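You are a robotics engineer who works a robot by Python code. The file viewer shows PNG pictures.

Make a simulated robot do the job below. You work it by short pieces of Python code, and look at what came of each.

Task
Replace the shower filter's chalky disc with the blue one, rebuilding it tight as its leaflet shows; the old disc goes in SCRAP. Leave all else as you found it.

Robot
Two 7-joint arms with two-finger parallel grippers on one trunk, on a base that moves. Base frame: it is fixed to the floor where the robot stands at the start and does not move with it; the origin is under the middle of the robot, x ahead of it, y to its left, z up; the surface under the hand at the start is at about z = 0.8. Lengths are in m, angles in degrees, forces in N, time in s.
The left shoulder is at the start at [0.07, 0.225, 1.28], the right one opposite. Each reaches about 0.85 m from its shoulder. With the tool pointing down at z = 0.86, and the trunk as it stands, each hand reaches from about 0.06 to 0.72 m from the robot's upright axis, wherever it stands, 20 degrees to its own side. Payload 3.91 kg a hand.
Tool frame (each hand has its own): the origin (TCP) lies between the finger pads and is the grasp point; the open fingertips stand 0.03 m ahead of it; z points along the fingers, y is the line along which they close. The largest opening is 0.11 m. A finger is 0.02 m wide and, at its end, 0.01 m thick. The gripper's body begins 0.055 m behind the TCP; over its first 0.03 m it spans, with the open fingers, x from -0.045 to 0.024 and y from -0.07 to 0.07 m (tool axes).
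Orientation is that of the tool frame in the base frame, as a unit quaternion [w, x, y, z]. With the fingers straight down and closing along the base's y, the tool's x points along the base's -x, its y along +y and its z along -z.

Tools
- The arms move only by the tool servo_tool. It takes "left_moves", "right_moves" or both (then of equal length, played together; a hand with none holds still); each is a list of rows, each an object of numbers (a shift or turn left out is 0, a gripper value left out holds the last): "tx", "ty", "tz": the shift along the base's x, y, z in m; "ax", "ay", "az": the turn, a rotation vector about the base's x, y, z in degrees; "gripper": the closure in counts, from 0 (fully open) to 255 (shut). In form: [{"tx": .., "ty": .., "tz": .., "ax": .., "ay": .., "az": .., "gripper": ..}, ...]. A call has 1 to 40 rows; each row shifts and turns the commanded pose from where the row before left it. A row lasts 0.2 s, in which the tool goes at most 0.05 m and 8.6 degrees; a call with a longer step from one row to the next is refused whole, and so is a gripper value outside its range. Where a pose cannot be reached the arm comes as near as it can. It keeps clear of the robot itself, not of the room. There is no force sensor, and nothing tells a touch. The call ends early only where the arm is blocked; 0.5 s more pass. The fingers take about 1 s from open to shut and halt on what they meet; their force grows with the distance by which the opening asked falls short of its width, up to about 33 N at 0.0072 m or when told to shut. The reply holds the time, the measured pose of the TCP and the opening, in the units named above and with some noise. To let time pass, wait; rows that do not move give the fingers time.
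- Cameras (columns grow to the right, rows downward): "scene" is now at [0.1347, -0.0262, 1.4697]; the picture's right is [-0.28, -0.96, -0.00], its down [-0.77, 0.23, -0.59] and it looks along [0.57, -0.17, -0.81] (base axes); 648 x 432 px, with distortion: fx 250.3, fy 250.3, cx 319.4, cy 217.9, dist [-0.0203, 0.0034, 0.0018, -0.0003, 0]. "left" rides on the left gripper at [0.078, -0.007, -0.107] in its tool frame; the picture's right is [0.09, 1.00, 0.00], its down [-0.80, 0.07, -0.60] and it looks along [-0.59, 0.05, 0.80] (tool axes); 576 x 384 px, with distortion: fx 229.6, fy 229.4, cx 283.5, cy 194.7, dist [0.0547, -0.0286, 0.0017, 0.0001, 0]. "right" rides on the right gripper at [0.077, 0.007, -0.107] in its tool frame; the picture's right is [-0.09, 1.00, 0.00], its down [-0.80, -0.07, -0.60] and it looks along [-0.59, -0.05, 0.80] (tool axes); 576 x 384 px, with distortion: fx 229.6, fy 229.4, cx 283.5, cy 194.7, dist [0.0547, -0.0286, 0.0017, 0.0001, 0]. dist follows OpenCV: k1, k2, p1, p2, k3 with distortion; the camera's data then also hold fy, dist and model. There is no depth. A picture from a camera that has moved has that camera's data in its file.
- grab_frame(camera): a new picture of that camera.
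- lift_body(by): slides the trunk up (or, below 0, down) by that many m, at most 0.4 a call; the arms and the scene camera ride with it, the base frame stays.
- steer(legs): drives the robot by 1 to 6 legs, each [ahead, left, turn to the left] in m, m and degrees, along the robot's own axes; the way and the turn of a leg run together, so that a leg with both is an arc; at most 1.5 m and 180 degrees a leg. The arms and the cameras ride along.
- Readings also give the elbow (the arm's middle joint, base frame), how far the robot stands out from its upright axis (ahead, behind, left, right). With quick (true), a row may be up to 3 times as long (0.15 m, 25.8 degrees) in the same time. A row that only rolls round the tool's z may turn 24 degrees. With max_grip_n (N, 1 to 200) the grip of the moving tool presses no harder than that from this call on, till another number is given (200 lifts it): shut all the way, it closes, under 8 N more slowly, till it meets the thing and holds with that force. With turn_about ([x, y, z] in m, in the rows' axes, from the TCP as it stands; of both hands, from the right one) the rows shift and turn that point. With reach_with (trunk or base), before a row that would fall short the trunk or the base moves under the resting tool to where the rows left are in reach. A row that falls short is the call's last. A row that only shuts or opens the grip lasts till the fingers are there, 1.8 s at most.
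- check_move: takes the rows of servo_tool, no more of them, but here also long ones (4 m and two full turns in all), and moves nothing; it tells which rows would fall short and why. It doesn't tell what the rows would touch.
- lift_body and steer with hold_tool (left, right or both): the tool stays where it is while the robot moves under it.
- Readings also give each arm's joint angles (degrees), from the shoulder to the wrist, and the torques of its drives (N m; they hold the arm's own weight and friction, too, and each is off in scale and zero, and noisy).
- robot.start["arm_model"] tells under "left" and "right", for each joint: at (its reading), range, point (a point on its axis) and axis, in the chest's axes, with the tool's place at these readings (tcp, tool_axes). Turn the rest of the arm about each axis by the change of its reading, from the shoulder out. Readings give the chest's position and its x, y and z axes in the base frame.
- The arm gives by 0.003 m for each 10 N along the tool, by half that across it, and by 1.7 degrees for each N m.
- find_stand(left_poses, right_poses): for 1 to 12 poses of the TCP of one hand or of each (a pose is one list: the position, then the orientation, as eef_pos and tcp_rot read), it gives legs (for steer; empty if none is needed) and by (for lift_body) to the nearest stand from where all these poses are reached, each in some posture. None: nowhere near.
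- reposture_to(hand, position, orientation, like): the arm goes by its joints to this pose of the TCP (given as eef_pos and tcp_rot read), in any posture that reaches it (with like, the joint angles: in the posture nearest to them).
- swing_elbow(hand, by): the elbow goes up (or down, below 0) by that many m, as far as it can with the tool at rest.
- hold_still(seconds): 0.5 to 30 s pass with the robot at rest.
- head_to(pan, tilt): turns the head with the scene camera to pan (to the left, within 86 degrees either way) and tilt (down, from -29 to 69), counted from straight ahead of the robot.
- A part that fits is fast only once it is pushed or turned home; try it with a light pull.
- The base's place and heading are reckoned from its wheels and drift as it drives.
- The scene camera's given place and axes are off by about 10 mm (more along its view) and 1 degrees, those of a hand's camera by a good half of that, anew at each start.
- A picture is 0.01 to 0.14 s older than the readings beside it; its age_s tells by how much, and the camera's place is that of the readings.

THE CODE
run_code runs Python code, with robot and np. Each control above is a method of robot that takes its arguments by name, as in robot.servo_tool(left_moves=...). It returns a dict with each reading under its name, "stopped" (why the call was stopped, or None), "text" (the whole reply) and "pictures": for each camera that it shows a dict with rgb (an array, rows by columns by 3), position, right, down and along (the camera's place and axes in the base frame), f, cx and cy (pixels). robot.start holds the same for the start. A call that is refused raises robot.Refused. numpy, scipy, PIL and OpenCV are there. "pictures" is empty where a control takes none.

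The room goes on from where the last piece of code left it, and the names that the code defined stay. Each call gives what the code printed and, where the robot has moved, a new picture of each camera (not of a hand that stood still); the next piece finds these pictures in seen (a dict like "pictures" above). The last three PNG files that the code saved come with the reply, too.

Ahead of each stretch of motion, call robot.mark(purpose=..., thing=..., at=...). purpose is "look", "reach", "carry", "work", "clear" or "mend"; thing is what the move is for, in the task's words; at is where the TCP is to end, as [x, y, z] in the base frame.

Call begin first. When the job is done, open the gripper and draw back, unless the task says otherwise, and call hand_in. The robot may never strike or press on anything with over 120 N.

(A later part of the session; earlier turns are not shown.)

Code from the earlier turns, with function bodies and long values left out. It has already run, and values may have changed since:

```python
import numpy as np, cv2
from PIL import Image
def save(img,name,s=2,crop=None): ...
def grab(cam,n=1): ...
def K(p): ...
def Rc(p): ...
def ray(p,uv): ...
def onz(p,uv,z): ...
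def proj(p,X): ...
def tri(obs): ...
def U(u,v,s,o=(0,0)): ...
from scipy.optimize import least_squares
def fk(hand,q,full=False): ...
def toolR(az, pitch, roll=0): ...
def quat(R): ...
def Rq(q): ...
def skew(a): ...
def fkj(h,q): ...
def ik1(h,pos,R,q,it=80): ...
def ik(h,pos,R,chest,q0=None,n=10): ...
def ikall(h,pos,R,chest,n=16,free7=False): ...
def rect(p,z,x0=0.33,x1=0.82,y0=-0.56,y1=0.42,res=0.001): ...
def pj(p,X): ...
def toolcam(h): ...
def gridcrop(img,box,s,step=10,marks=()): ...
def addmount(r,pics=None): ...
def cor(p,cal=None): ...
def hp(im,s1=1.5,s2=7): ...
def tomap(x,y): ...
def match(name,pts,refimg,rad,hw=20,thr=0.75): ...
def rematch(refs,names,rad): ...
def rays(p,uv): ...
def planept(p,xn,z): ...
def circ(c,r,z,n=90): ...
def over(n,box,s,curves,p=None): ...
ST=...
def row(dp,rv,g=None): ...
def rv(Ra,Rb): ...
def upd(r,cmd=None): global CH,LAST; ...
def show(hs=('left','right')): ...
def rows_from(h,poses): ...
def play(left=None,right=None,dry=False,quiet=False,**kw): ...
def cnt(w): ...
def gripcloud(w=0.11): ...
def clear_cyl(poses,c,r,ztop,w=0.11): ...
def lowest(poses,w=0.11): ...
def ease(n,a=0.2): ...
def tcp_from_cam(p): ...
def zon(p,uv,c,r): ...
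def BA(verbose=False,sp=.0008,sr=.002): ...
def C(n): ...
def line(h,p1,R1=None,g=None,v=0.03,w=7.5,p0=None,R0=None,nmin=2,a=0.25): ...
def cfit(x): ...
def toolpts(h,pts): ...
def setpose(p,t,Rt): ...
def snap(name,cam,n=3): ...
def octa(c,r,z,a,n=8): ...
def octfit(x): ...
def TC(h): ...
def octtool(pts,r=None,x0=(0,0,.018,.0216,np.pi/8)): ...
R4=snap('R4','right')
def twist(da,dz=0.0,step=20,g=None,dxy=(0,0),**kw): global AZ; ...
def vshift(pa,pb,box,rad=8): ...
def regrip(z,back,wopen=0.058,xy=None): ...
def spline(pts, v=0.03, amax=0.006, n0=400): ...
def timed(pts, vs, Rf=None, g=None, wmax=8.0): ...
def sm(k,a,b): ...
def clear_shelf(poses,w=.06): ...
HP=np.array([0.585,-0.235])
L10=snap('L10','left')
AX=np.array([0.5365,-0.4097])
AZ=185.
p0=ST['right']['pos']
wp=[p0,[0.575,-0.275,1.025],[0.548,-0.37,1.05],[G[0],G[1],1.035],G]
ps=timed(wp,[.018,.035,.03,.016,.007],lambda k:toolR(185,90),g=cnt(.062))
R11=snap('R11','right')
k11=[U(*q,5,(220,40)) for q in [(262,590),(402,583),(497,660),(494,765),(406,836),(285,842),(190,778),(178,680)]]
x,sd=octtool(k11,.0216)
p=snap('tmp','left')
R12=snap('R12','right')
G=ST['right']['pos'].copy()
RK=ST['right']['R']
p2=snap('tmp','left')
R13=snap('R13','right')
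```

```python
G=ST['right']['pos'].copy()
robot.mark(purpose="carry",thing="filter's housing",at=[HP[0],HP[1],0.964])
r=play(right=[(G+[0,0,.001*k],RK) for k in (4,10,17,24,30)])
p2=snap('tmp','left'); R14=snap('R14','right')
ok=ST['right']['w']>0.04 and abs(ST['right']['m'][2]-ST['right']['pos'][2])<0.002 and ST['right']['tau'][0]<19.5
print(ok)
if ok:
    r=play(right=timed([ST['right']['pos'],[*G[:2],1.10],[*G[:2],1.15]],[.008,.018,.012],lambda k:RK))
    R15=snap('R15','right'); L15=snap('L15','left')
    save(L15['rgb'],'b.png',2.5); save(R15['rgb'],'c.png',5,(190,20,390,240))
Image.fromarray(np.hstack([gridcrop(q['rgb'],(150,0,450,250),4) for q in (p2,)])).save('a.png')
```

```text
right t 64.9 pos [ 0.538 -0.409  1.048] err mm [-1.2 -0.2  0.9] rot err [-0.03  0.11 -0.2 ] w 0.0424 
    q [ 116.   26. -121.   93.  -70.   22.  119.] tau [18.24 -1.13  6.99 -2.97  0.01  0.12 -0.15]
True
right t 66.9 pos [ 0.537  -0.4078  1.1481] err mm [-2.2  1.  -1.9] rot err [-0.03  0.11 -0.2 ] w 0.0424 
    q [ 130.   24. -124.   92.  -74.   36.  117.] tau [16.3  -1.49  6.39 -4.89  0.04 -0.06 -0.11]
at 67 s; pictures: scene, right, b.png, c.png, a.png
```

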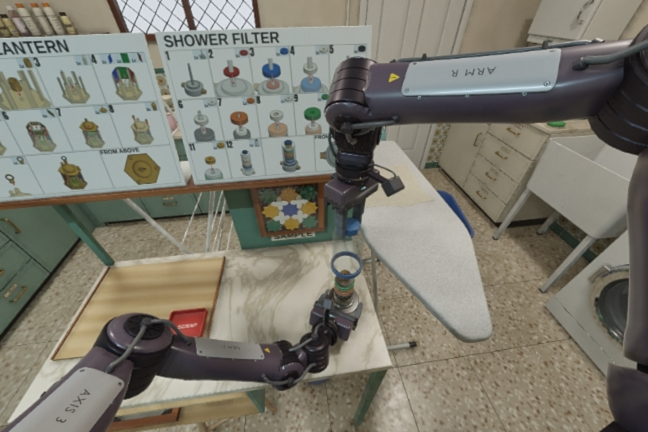

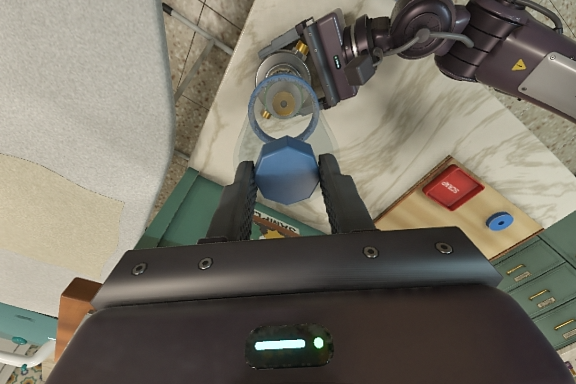

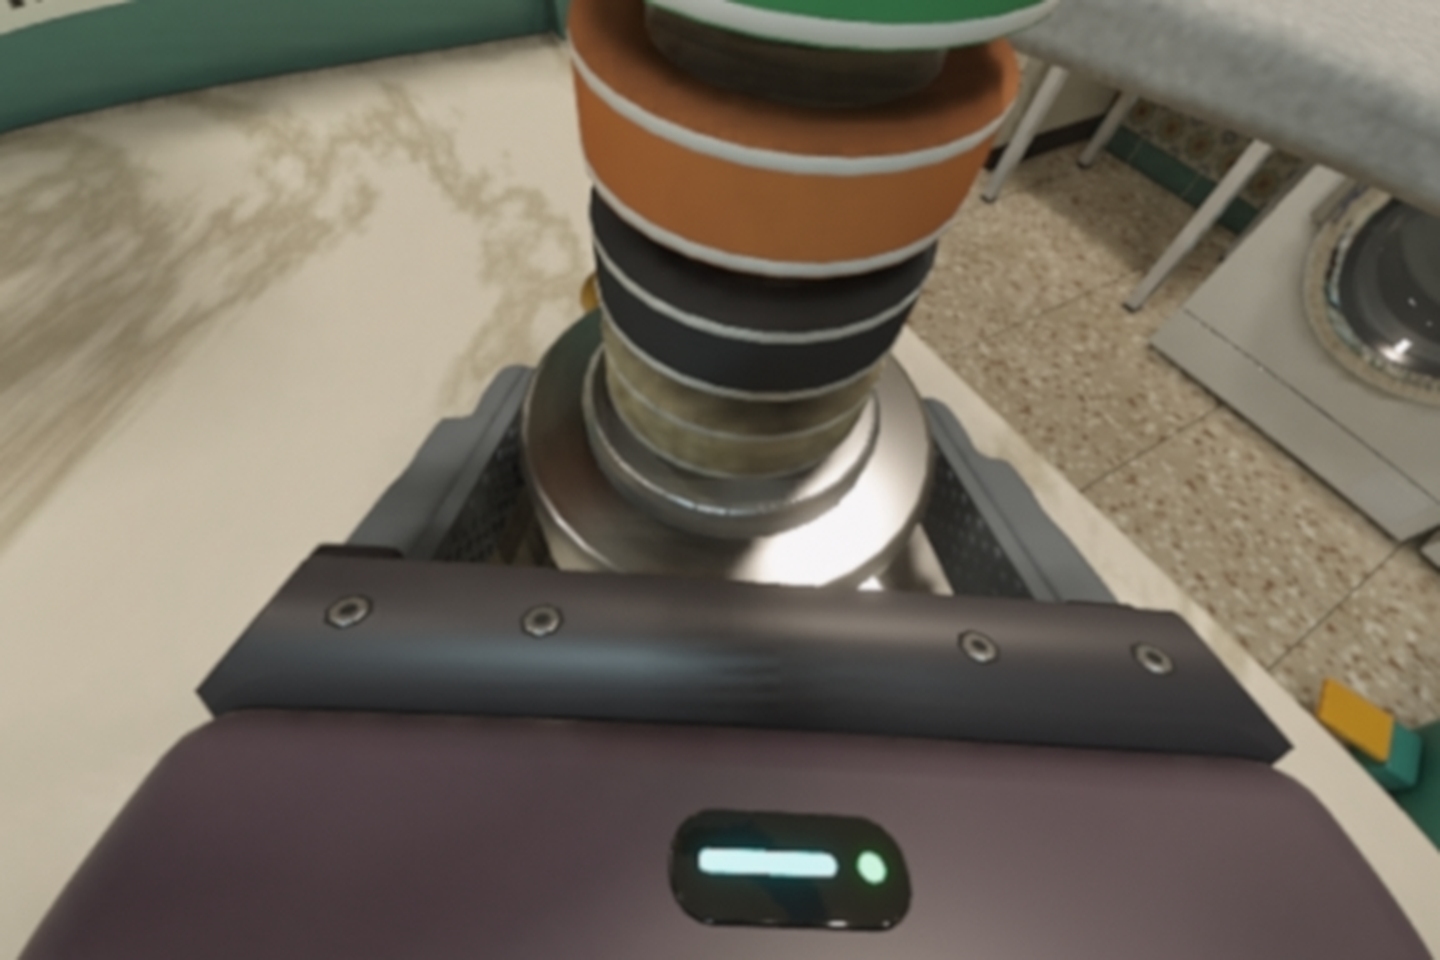

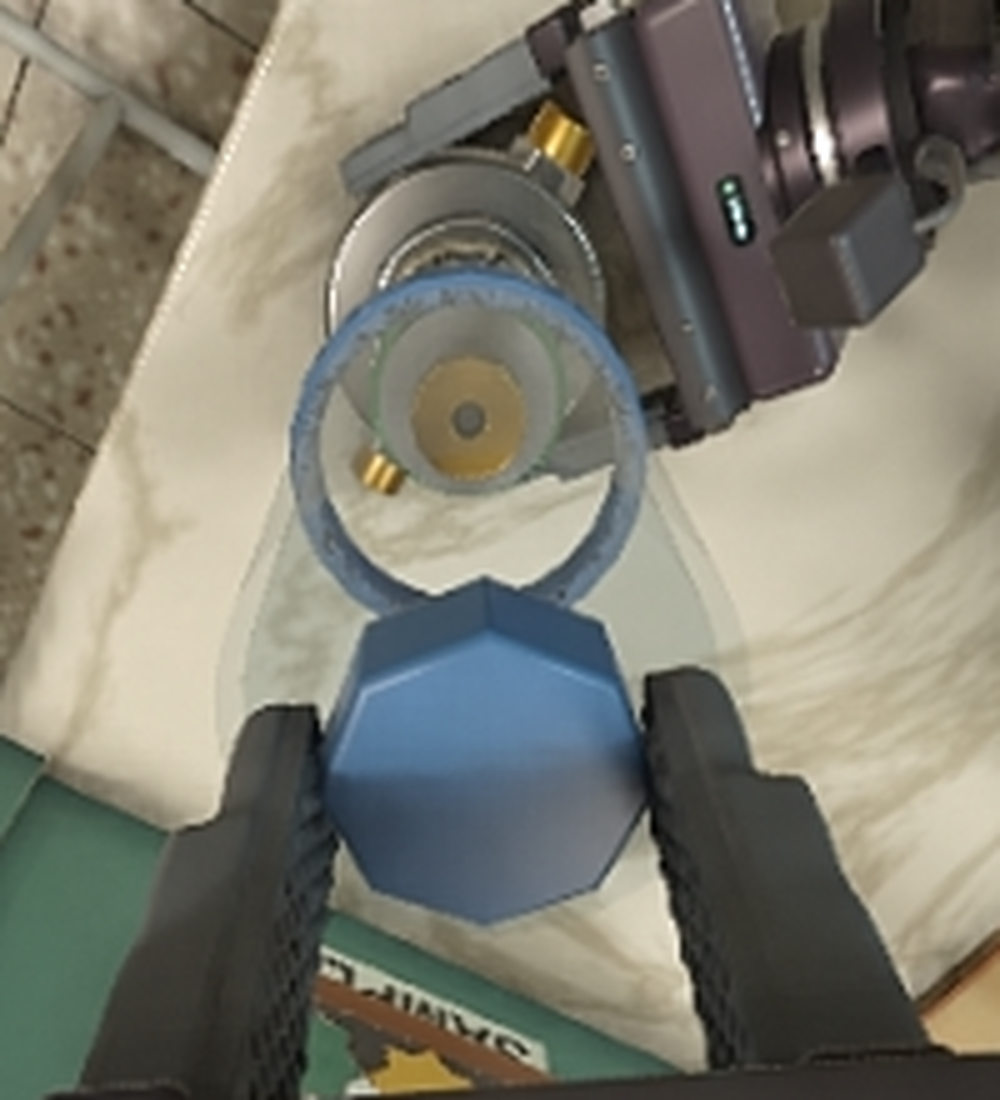

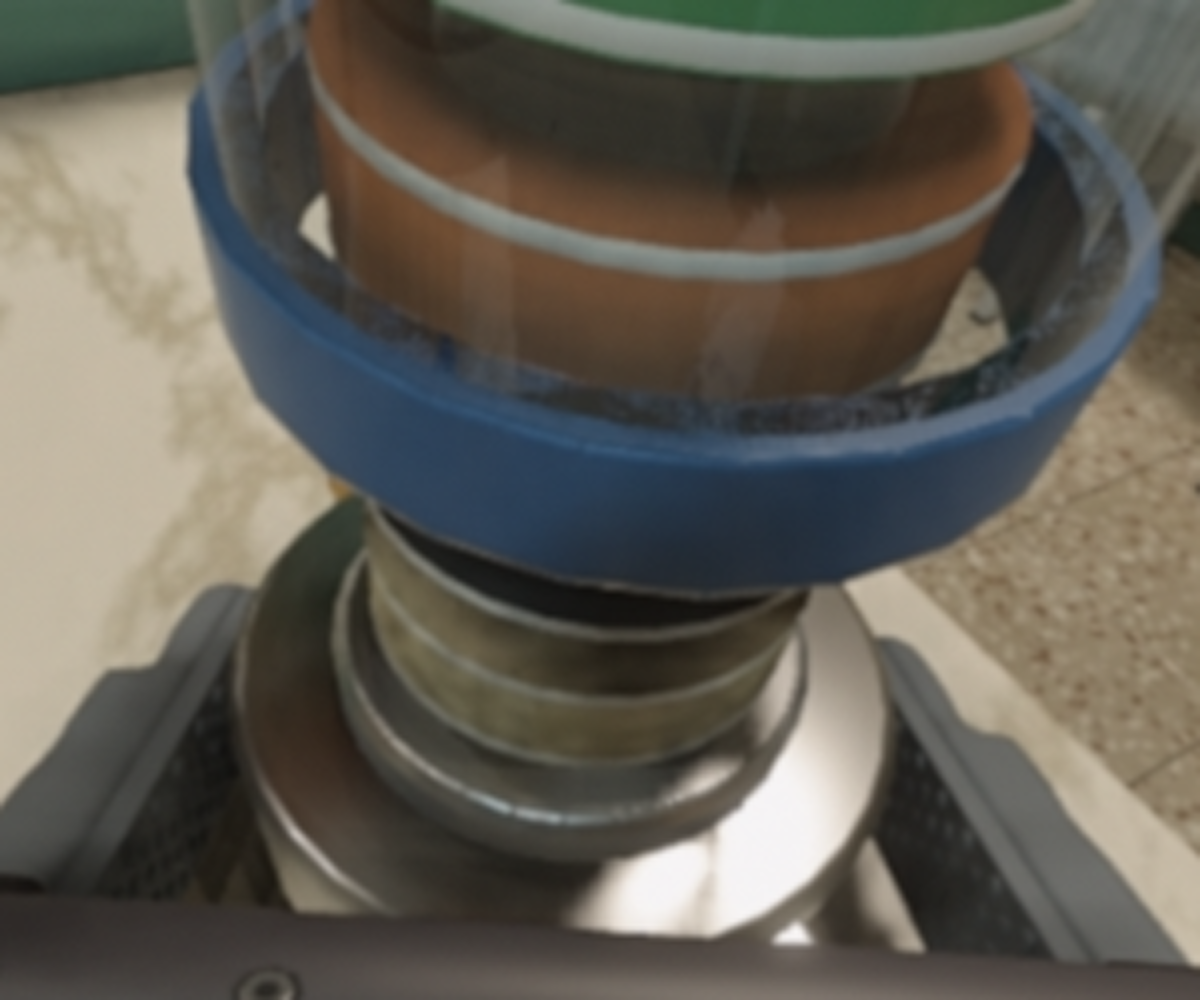

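```python
G=ST['right']['pos'].copy()
wp=[G,[G[0]+.008,G[1]+.06,1.15],[HP[0]-.014,HP[1]-.025,1.115],[*HP,1.04],[*HP,0.985],[*HP,0.961]]
ps=timed(wp,[.012,.028,.03,.028,.014,.005],lambda k:toolR(215-25*sm(k,0.3,3),90),wmax=8.3)
c=clear_shelf(ps,.043); print(len(ps),c.min()); assert c.min()>0.022
AZ=190.
r=play(right=ps)
R16=snap('R16','right'); S4=snap('S4','scene',4); L16=snap('L16','left')
save(R16['rgb'],'a.png',5,(190,20,390,240)); save(S4['rgb'],'c.png',8,(230,215,370,345))
```

```text
15 0.04136469591754344
right t 70.8 pos [ 0.5869 -0.2354  0.9627] err mm [ 1.9 -0.4  1.7] rot err [0.22 0.13 0.1 ] w 0.0424 
    q [  99.   -8. -122.   54.  -67.   26.  145.] tau [20.41  0.46  4.99 -3.34  0.02  0.06 -0.09]
at 71 s; pictures: scene, right, a.png, c.png
```

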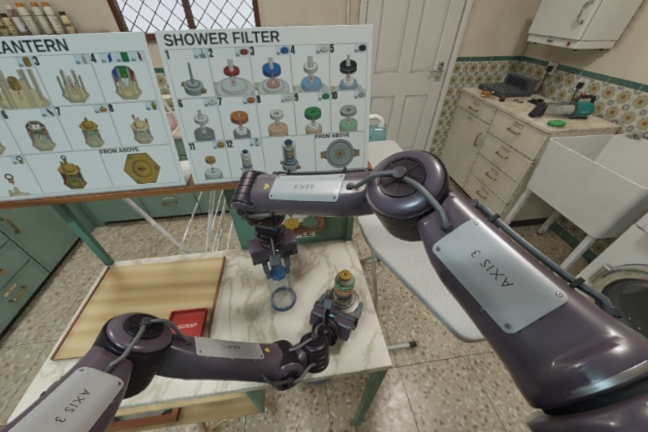

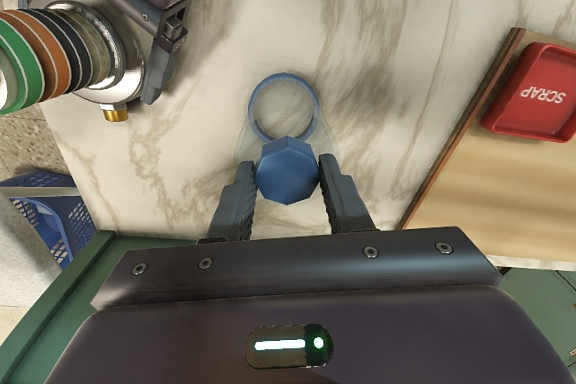

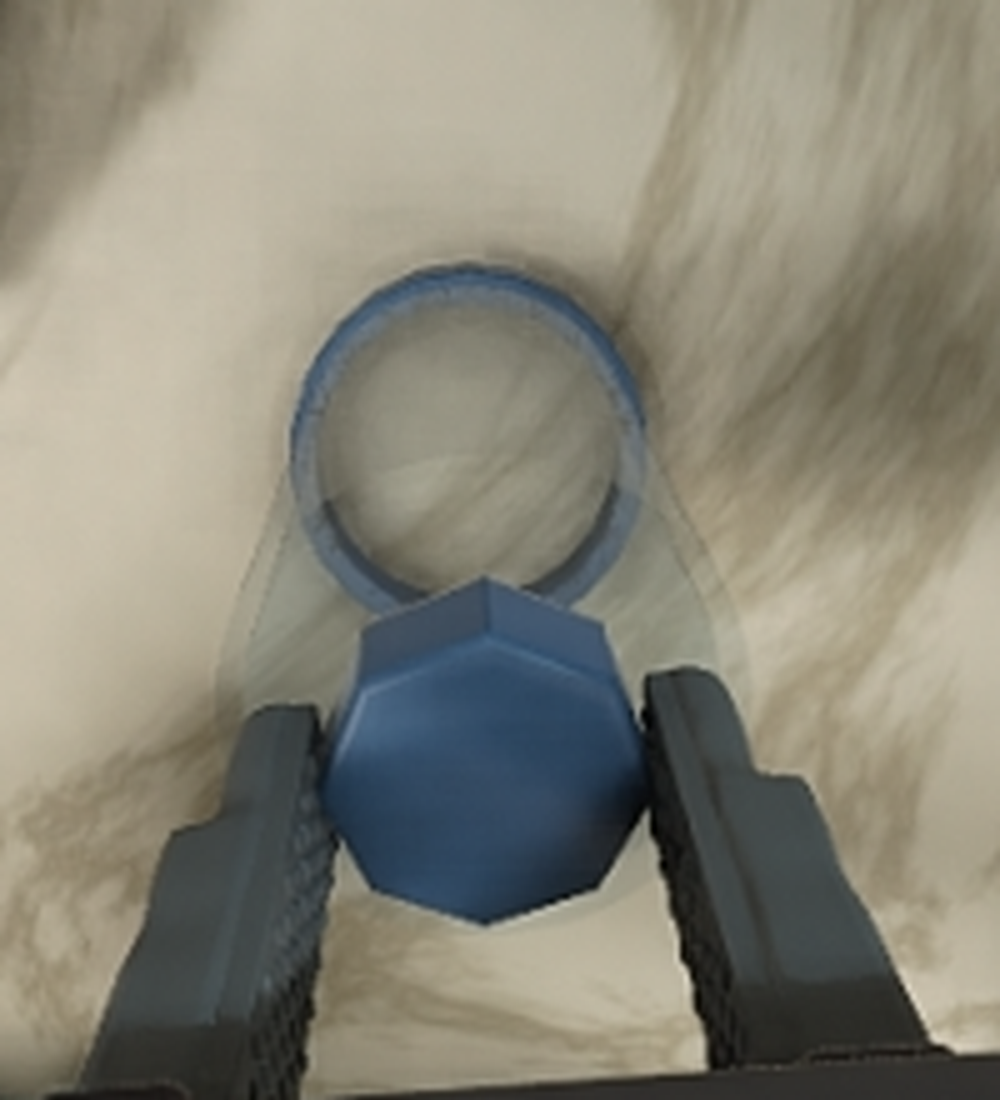

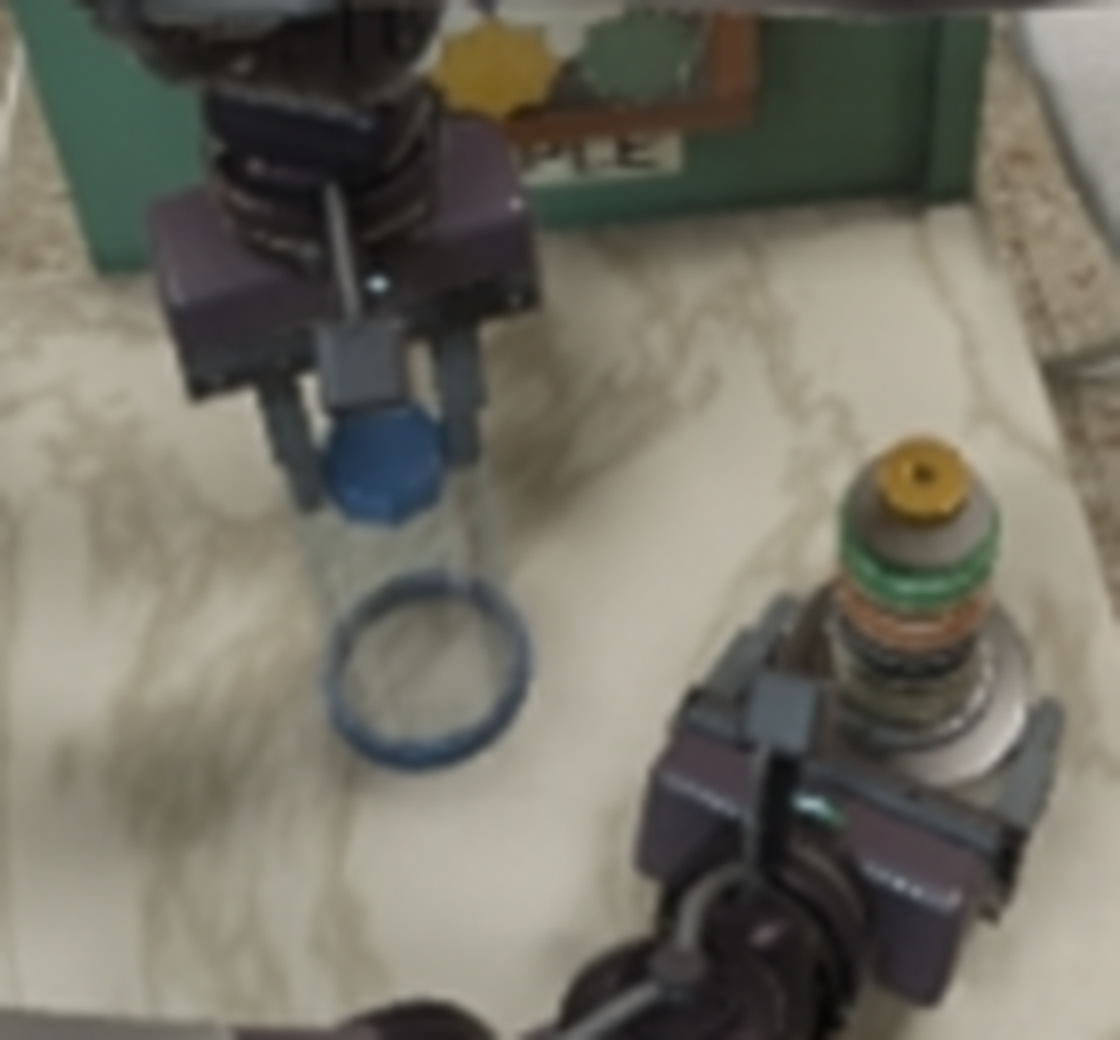

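```python
G=ST['right']['pos'].copy(); RK=ST['right']['R']
r=play(right=[(G-[0,0,.0015],RK),(G-[0,0,.003],RK)])
rematch(['R0','L1'],['R16','R10','R15'],5); BA()
p=C('R15')
print('nut centre',tri([(C('R15'),U(468,418,5,(190,20))),(cor(S4),U(925,474,8,(230,215)))]))
```

```text
right t 71.5 pos [ 0.5858 -0.2336  0.9604] err mm [0.8 1.4 2.4] rot err [0.22 0.13 0.1 ] w 0.0424 
    q [  98.   -8. -122.   54.  -67.   26.  145.] tau [19.16  0.51  4.98 -2.85  0.2   0.02 -0.05]

left [-0.0039  0.0022  0.003   0.009   0.0009  0.0008] | right [-0.0026 -0.0007 -0.0013  0.0069  0.0021  0.0113] | scene [-0.0041 -0.0017 -0.0128  0.0127 -0.0061  0.0051] | ses [-0.0001 -0.0009  0.0001] | zt 0.7981 | g [ 0.0093  0.0296 -0.      0.0236 -0.0633  0.0245  0.0447] | 
slack mm/mrad {'L0': [-0.1, -0.3, 0.3, 0.5, 0.2, -0.9], 'L1': [0.3, 0.5, 0.5, -0.0, -0.9, 0.1], 'L2': [0.2, -0.3, 0.5, 0.7, 0.1, 0.3], 'L3': [-0.8, 0.7, 0.0, -0.2, -0.5, -1.1], 'R0': [0.1, 0.3, -0.3, 0.7, -0.4, 0.6], 'R1': [0.5, 1.3, 0.4, 1.1, -0.6, -0.2], 'R10': [0.5, -0.4, -0.7, 0.1, -0.4, 0.2], 'R15': [0.1, -0.2, 0.2, -0.2, -1.1, 1.1], 'R16': [-0.3, 0.3, -0.5, 0.8, 0.7, -0.1], 'R2': [0.3, -0.3, 0.4, -1.0, -0.3, -0.9], 'S0': [-0.2, -0.0, 0.4, 1.6, -0.4, 1.1], 'S1': [-0.3, 0.4, 0.6, 0.9, -0.4, -0.1], 'S2': [-0.4, 0.2, 0.3, 0.7, -0.7, 0.2]}
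nut centre (array([ 0.5364, -0.4101,  0.9531]), [array([-0.1, -0.2]), array([-0.1, -0. ])])
at 72 s; pictures: scene
```

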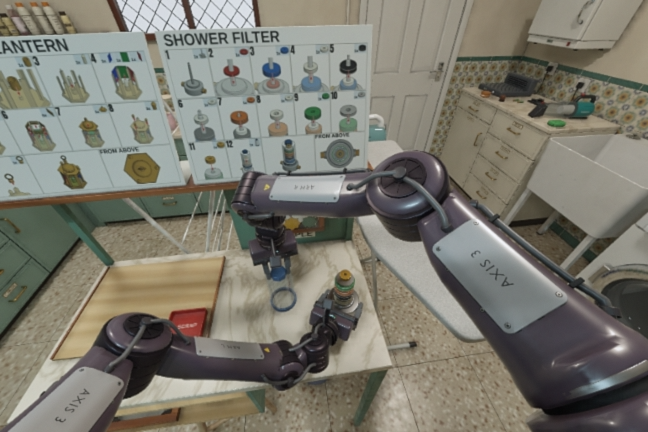

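```python
HOUS=dict(cmd=ST['right']['pos'].copy(),m=ST['right']['m'].copy(),az=AZ)
G=ST['right']['pos'].copy()+[0,0,0.001]
AX=np.array([0.5365,-0.4098])
robot.mark(purpose="clear",thing="filter's housing",at=[G[0],G[1],1.0])
r=play(right=[(G,RK),(G,RK,cnt(.062))],quiet=True)
robot.mark(purpose="reach",thing="brass nut",at=[AX[0],AX[1],0.97])
wp=[G,G+[0,0,.035],[0.575,-0.275,1.03],[0.545,-0.38,1.035],[*AX,1.012]]
ps=timed(wp,[.01,.022,.032,.028,.008],lambda k:toolR(190-10*sm(k,1,4),90),g=lambda k:cnt(.062) if k<2.5 else cnt(.052))
print(clear_cyl(ps,HP,.04,.95,.062).round(3))
AZ=180.
r=play(right=ps)
R17=snap('R17','right'); save(R17['rgb'],'a.png',7,(210,30,370,200))
```

```text
[-0.009  0.006  0.026  0.043  0.051  0.053  0.062  0.08   0.095  0.1    0.104]
right t 75.2 pos [ 0.5354 -0.409   1.0135] err mm [-1.1  0.8  1.5] rot err [ 0.23  0.23 -0.11] w 0.0521 
    q [ 108.   28. -116.   92.  -72.   15.  153.] tau [17.25 -1.85  7.07 -2.24  0.05  0.08 -0.11]
at 75 s; pictures: scene, right, a.png
```

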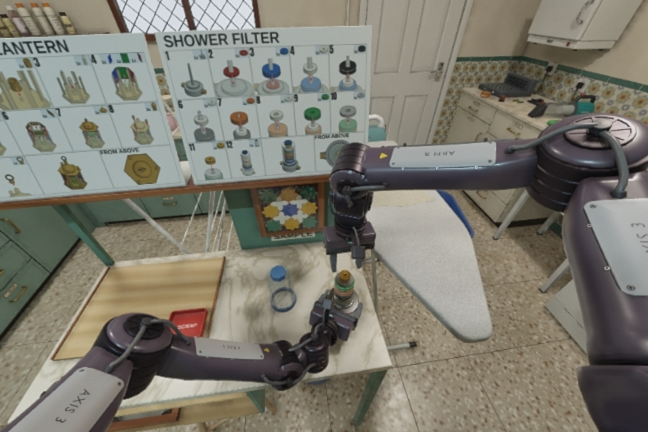

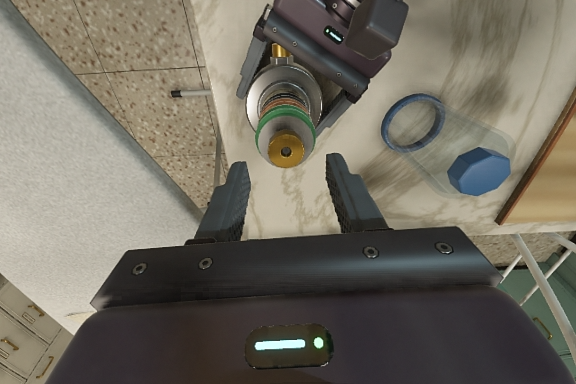

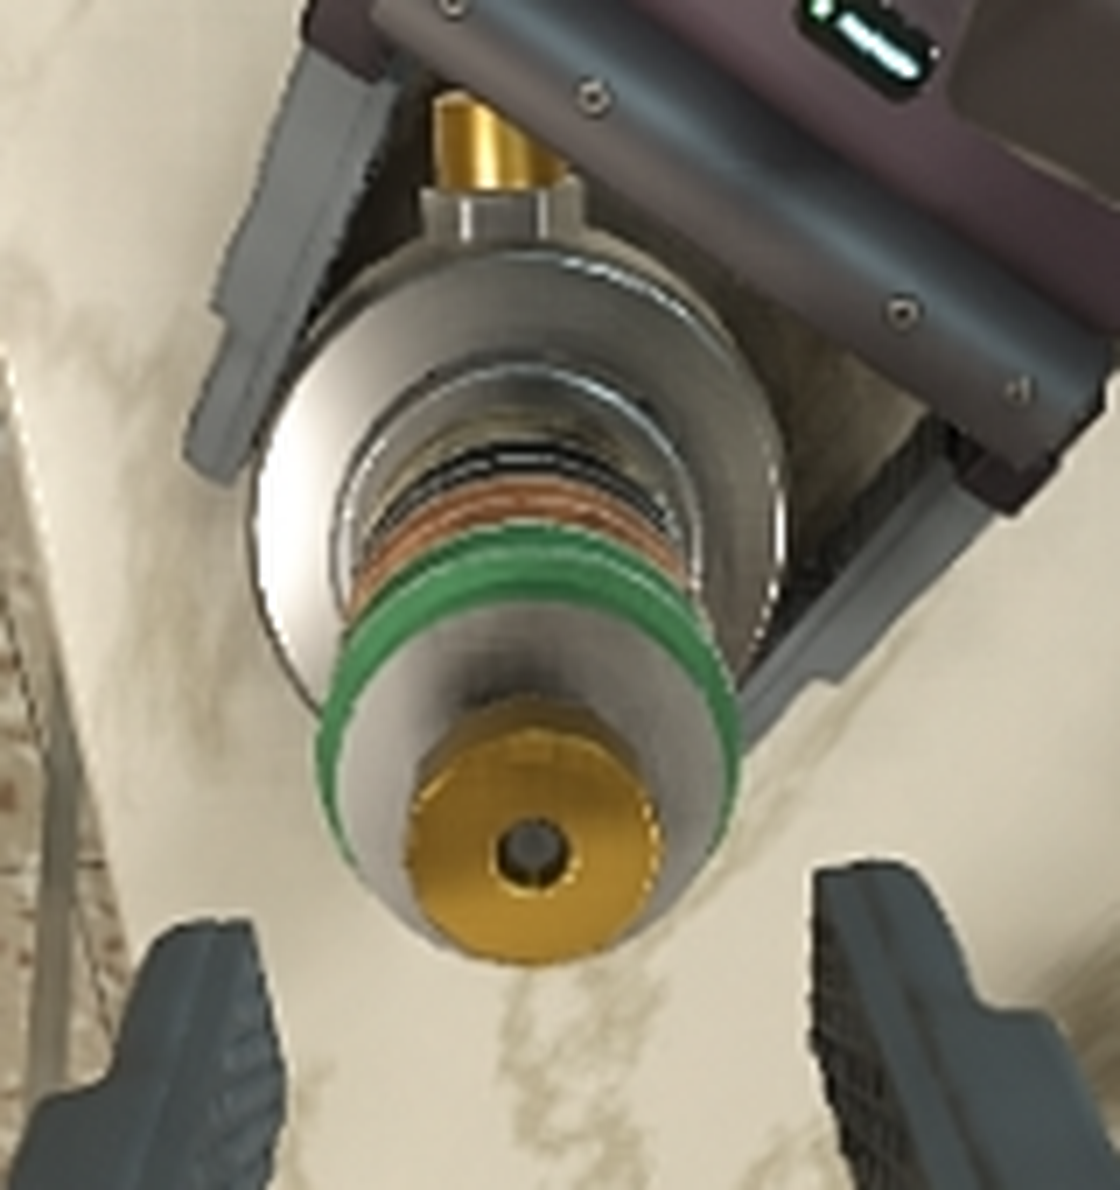

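```python
from scipy.ndimage import map_coordinates, gaussian_filter
def edges(p,c,r,z,rng=3.0,n=72,amask=None,sig=0.6,proj_dir=None,thr=6):
    t=np.arange(n)*2*np.pi/n
    if amask is not None: t=np.radians(np.linspace(amask[0],amask[1],n))
    mk=lambda rr:pj(p,np.c_[c[0]+rr*np.cos(t),c[1]+rr*np.sin(t),np.full(len(t),z)])
    uv=mk(r); tg=pj(p,np.c_[c[0]+r*np.cos(t+.01),c[1]+r*np.sin(t+.01),np.full(len(t),z)])-uv
    nn=np.c_[tg[:,1],-tg[:,0]]; nn/=np.linalg.norm(nn,axis=1)[:,None]; nn*=np.sign(((mk(r*1.05)-uv)*nn).sum(1))[:,None]
    im=gaussian_filter(p['rgb'].astype(np.float32),(sig,sig,0)); s=np.arange(-rng,rng+.01,.2)
    Q=uv[:,None]+nn[:,None]*s[None,:,None]
    V=np.stack([map_coordinates(im[...,k],[Q[...,1],Q[...,0]],order=3,mode='nearest') for k in range(3)],-1)
    D=np.gradient(V,.2,axis=1); Gm=np.linalg.norm(D,axis=2) if proj_dir is None else D@(np.array(proj_dir)/np.linalg.norm(proj_dir))
    i=Gm.argmax(1); ok=(i>0)&(i<len(s)-1)&(Gm.max(1)>thr)
    return Q[np.arange(len(t)),i][ok]
def fitc(ps,c,r,z,free='xyr',it=3,rng=3.0,**kw):
    x=np.array([c[0],c[1],r,z],float); idx=['xyrz'.index(a) for a in free]
    for k in range(it):
        E_=[(p,rays(p,edges(p,x[:2],x[2],x[3],rng if k==0 else max(1.5,rng/2),**kw))) for p in ps]
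        def f(v):
            y=x.copy(); y[idx]=v
            return np.concatenate([(np.linalg.norm(planept(p,e,y[3])[:,:2]-y[:2],axis=1)-y[2])*1000 for p,e in E_])
        o=least_squares(f,x[idx],x_scale=.001,loss='cauchy',f_scale=.25); x[idx]=o.x
    return x,round(float(np.median(np.abs(o.fun))),2),len(o.fun)
rematch(['R0','L1'],['R17'],5); BA()
print('rod tip',tri([(C('R15'),U(468,418,5,(190,20))),(C('R17'),U(534,848,7,(210,30))),(cor(S4),U(925,474,8,(230,215)))]))
for z in (0.945,0.95,0.955):
    print(z,fitc([C('R17')],AX,.015,z),fitc([C('R15')],AX,.015,z))
print('plate',fitc([C('R17')],AX,.024,.936,'rz',amask=(90,270)))
cv=[circ(AX,.015,.951),circ(AX,.015,.937),circ(AX,.0235,.937),circ(AX,.027,.926),circ(AX,.003,.951)]
Image.fromarray(over('R17',(240,90,330,180),12,cv)).save('a.png')
Image.fromarray(over('L2',(245,0,375,70),10,cv)).save('b.png')
Image.fromarray(over('R1',(410,115,485,180),12,cv)).save('c.png')
```

```text
left [-0.0039  0.0023  0.003   0.009   0.0009  0.0009] | right [-0.0026 -0.0007 -0.0013  0.0069  0.002   0.0113] | scene [-0.0041 -0.0017 -0.0128  0.0127 -0.006   0.0052] | ses [-0.0001 -0.0008  0.    ] | zt 0.7982 | g [ 0.0093  0.0296 -0.      0.0235 -0.0632  0.0245  0.0447] | 
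slack mm/mrad {'L0': [-0.1, -0.3, 0.3, 0.5, 0.2, -0.9], 'L1': [0.2, 0.5, 0.5, -0.1, -0.9, 0.2], 'L2': [0.2, -0.3, 0.5, 0.7, 0.1, 0.4], 'L3': [-0.8, 0.7, 0.0, -0.2, -0.6, -1.1], 'R0': [0.1, 0.3, -0.3, 0.7, -0.3, 0.6], 'R1': [0.5, 1.3, 0.4, 1.1, -0.5, -0.1], 'R10': [0.5, -0.3, -0.7, 0.1, -0.4, 0.3], 'R15': [0.1, -0.2, 0.2, -0.2, -1.0, 1.2], 'R16': [-0.3, 0.3, -0.5, 0.9, 0.7, 0.0], 'R17': [0.1, -0.2, -0.1, -0.1, -0.7, -0.6], 'R2': [0.3, -0.3, 0.4, -1.0, -0.1, -0.8], 'S0': [-0.2, -0.0, 0.4, 1.6, -0.4, 1.1], 'S1': [-0.3, 0.5, 0.6, 0.9, -0.4, -0.0], 'S2': [-0.4, 0.2, 0.3, 0.7, -0.7, 0.2]}
rod tip (array([ 0.5362, -0.4097,  0.953 ]), [array([ 0.2, -0.2]), array([-0.8,  0.5]), array([-0.2,  0. ])])
0.945 (array([ 0.5369, -0.4093,  0.0153,  0.945 ]), 0.47, 47) (array([ 0.5387, -0.4092,  0.0146,  0.945 ]), 0.43, 66)
0.95 (array([ 0.5382, -0.4095,  0.0149,  0.95  ]), 0.24, 63) (array([ 0.5376, -0.4099,  0.0143,  0.95  ]), 0.38, 66)
0.955 (array([ 0.5358, -0.4093,  0.0144,  0.955 ]), 0.22, 63) (array([ 0.5367, -0.4098,  0.0144,  0.955 ]), 0.38, 68)
plate (array([ 0.5365, -0.4098,  0.0243,  0.9389]), 0.21, 64)
at 75 s; pictures: a.png, b.png, c.png
```

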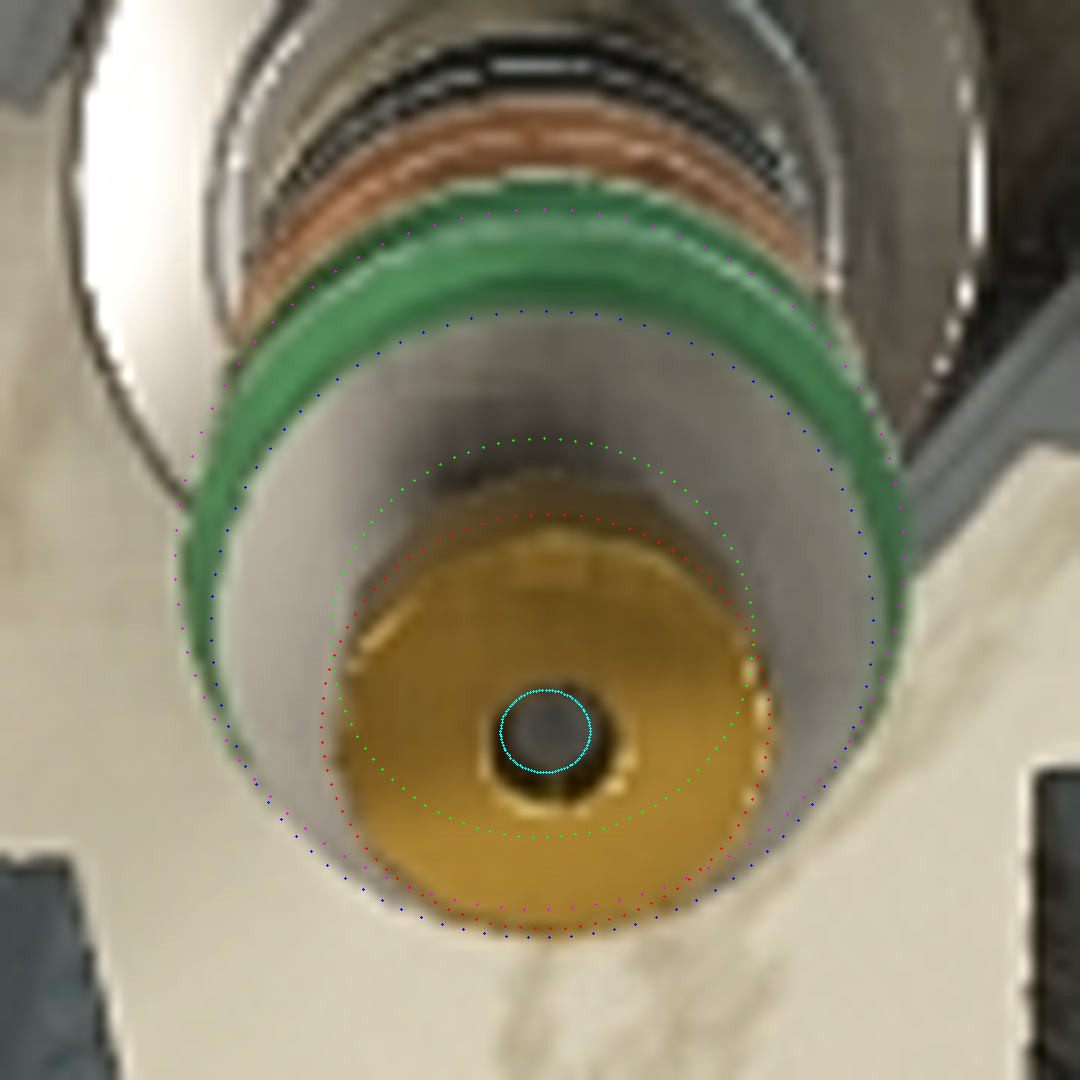

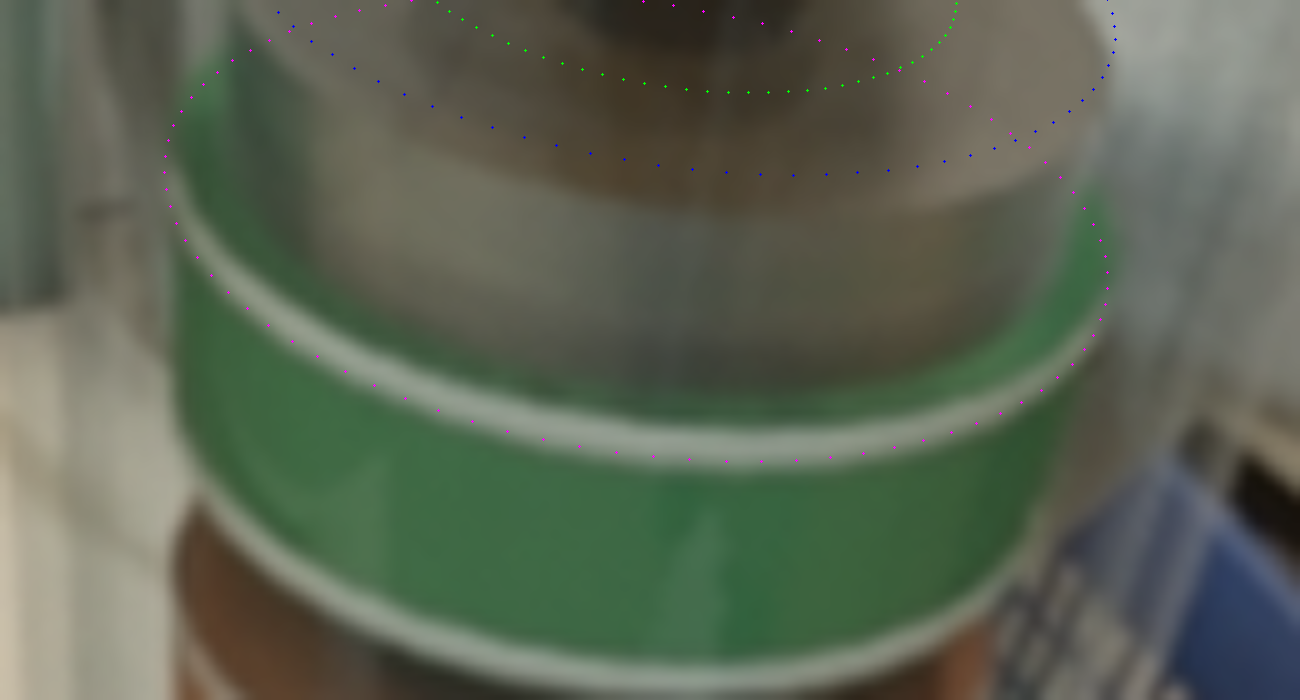

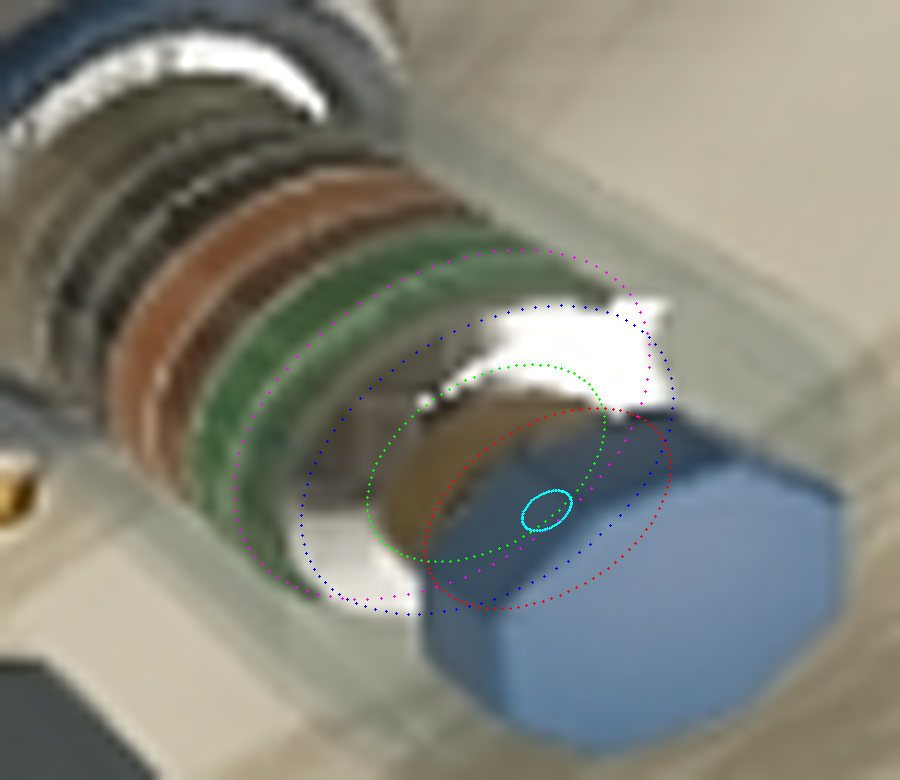

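```python
AX=np.array([0.5364,-0.4095])
G=np.r_[AX,0.9705]
r=play(right=line('right',G,toolR(180,90),g=cnt(.047),v=.014))
R18=snap('R18','right')
def tv(p):
    q=TC(p['cam']); q['rgb']=p['rgb']; return q
# nut top in the tool frame
T=tv(R18)
x=fitc([T],(0,0),.0144,0.017,'xyz',rng=5); print(x)
Image.fromarray(over(None,(230,110,345,220),10,[circ(x[0][:2],.0144,x[0][3]),circ((0,0),.003,x[0][3])],p=T)).save('a.png')
```

```text
right t 77.2 pos [ 0.5365 -0.4103  0.9718] err mm [ 0.1 -0.8  1.3] rot err [ 0.23  0.23 -0.11] w 0.0465 
    q [ 104.   27. -119.   90.  -68.   12.  152.] tau [17.17 -1.72  7.04 -1.78  0.01  0.09 -0.1 ]
(array([0.0023, 0.0007, 0.0144, 0.0176]), 0.2, 68)
at 77 s; pictures: scene, right, a.png
```

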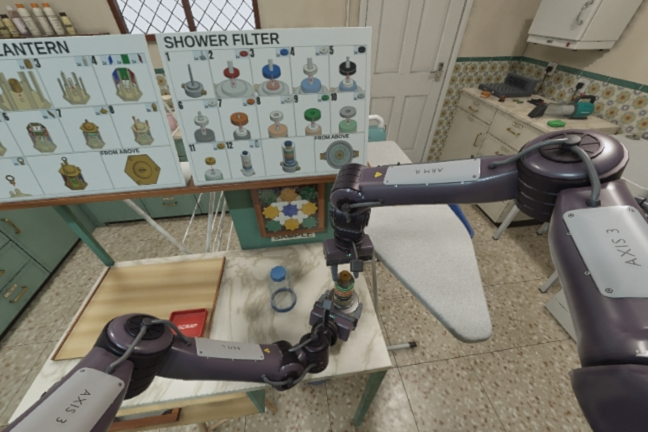

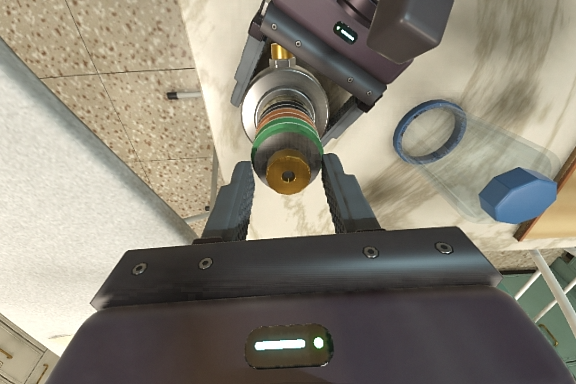

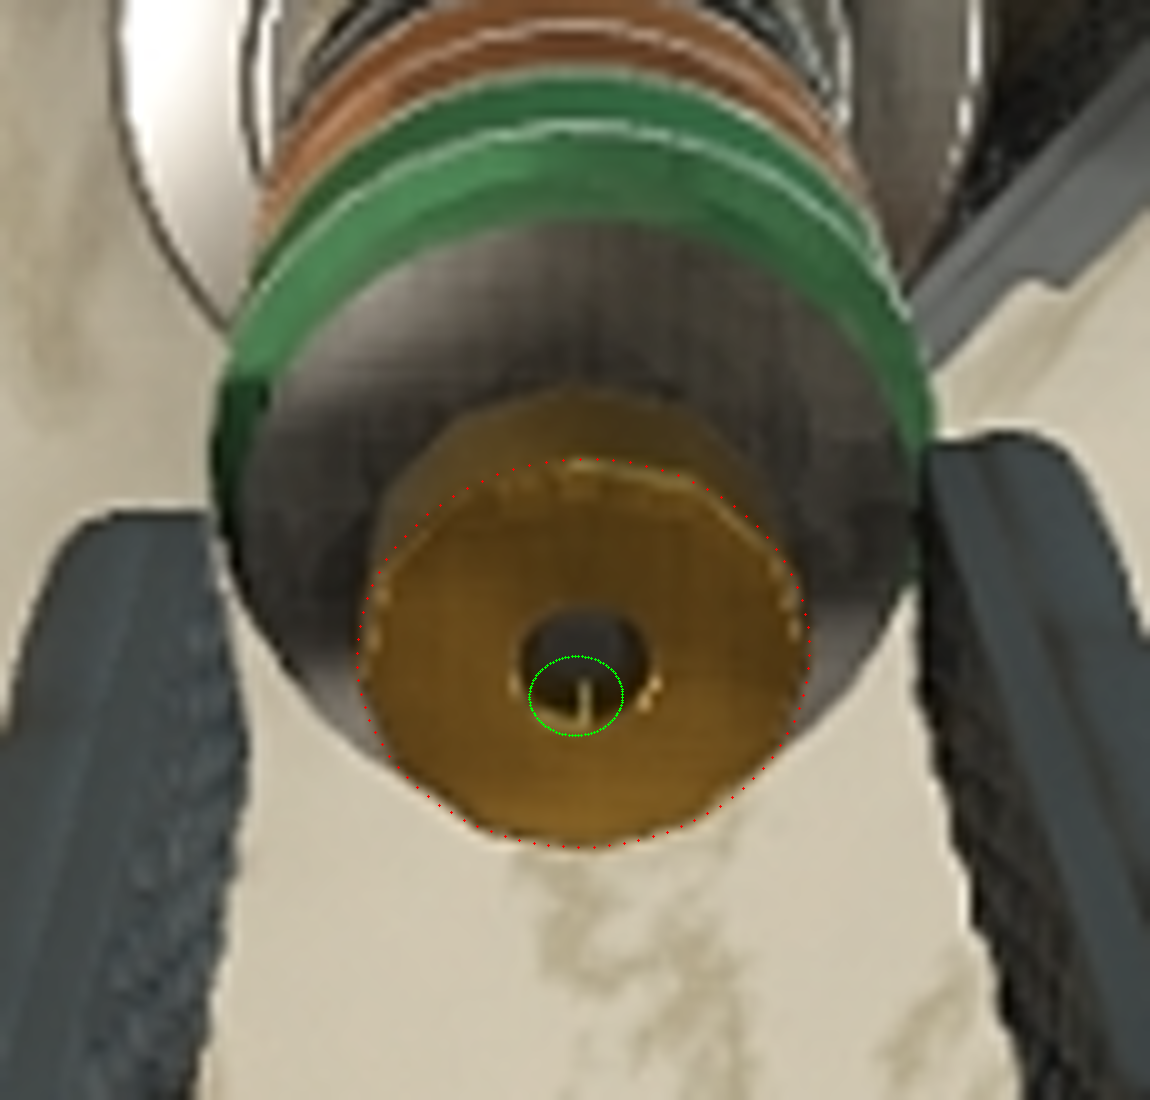

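```python
G=ST['right']['pos']+ST['right']['mR']@np.array([0.0012,0.0007,0.0005]); RK=toolR(180,90)
robot.mark(purpose="work",thing="unscrew the brass nut",at=G.tolist())
r=play(right=[(G,RK),(G,RK,255)])
N0=snap('N0','right'); NUT0=dict(cmd=G.copy(),m=ST['right']['m'].copy())
r=play(right=twist(100,0.001,step=18))
N1=snap('N1','right'); show(['left'])
Image.fromarray(np.hstack([gridcrop(q['rgb'],(245,110,335,210),8) for q in (N0,N1)])).save('a.png')
```

```text
right t 78.3 pos [ 0.5359 -0.4092  0.971 ] err mm [ 0.7 -0.4  1. ] rot err [ 0.23 -0.   -0.11] w 0.0292 
    q [ 104.   27. -118.   91.  -68.   12.  152.] tau [18.24 -1.34  7.11 -2.27  0.24 -0.28 -0.1 ]
right t 80.1 pos [ 0.5357 -0.4073  0.9707] err mm [ 0.5  1.5 -0.3] rot err [-0.26  0.22  0.07] w 0.0271 
    q [ 109.   25. -126.   92.  -62.   16.   56.] tau [18.55 -1.78  7.56 -1.51  0.43  0.69 -0.11]
left t 80.1 pos [ 0.5252 -0.4023  0.8257] err mm [ 0.8 -0.5 -0.7] rot err [ 0.17 -0.47 -0.25] w 0.0947 
    q [  59.    7. -127.   75.   33.  -39.  -99.] tau [15.13 -3.46  7.    2.34  2.2   0.27  0.15]
at 80 s; pictures: scene, right, a.png
```

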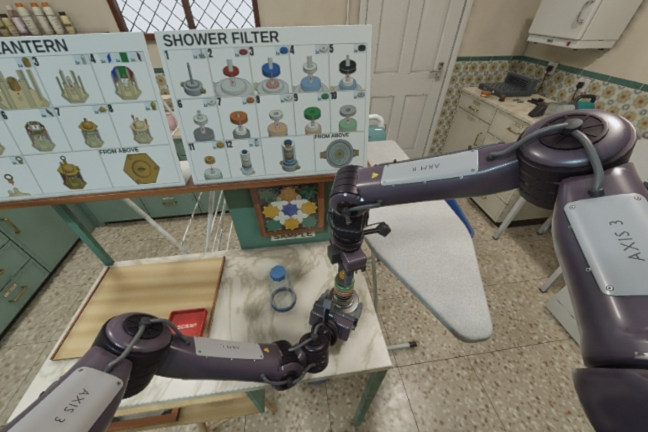

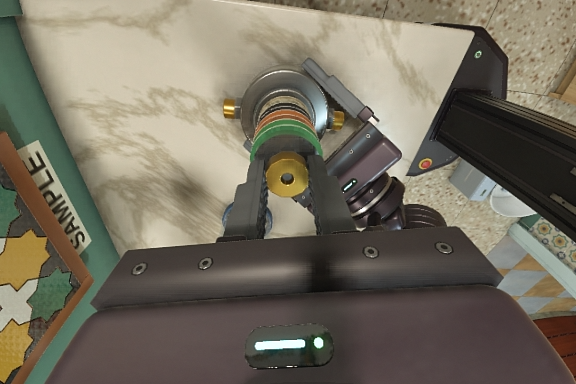

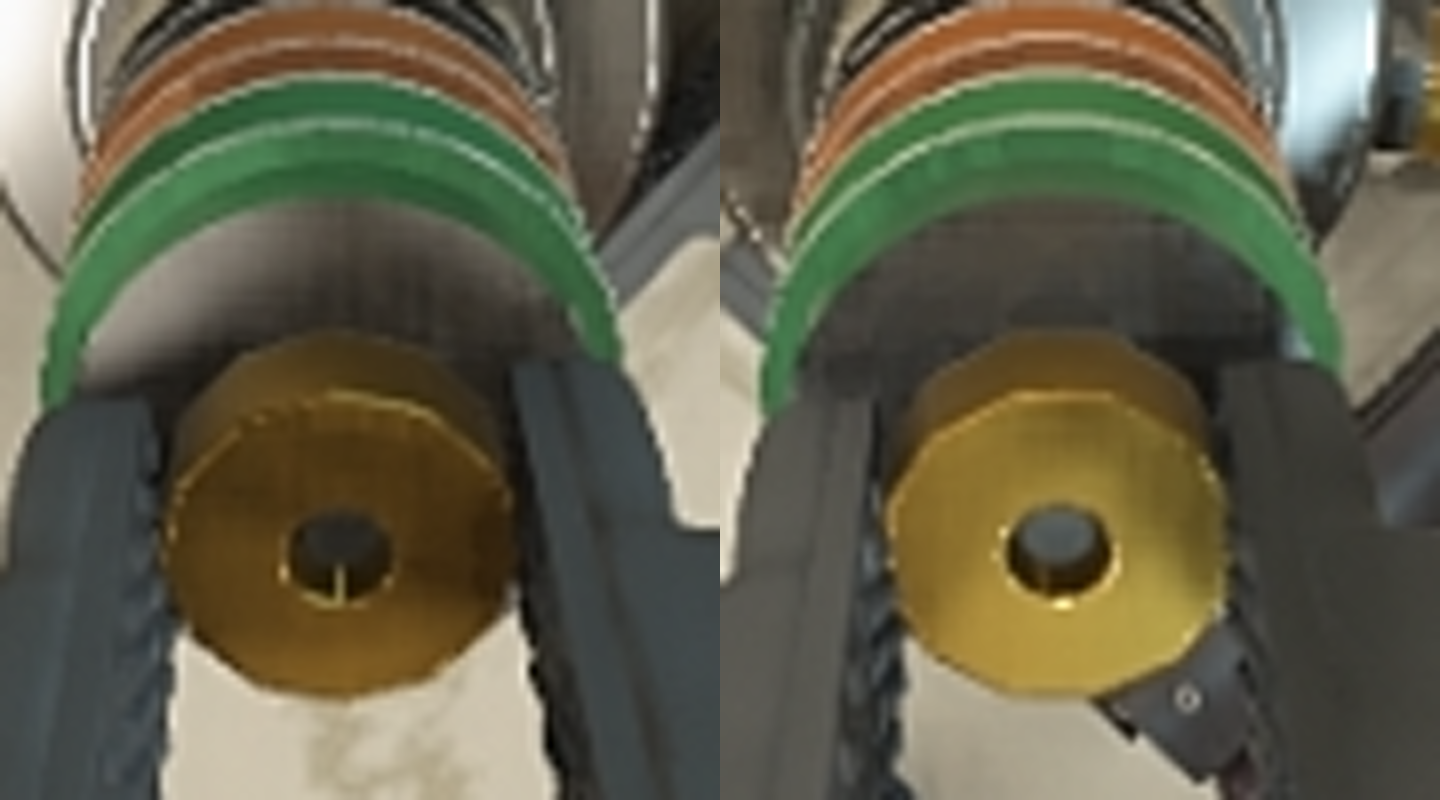

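```python
r=play(right=twist(215,0.0028,dxy=(0.0005,-0.0003)))
N2=snap('N2','right')
Image.fromarray(np.hstack([gridcrop(q['rgb'],(245,110,335,210),8) for q in (N1,N2)])).save('a.png')
```

```text
right t 83.2 pos [ 0.536  -0.41    0.9718] err mm [ 0.3 -0.9 -2. ] rot err [ 0.17 -0.19  0.23] w 0.0271 
    q [ 112.   23. -130.   93.  -58.   18. -157.] tau [18.79 -2.17  7.36 -1.63  0.36  0.59 -0.09]
at 83 s; pictures: scene, right, a.png
```

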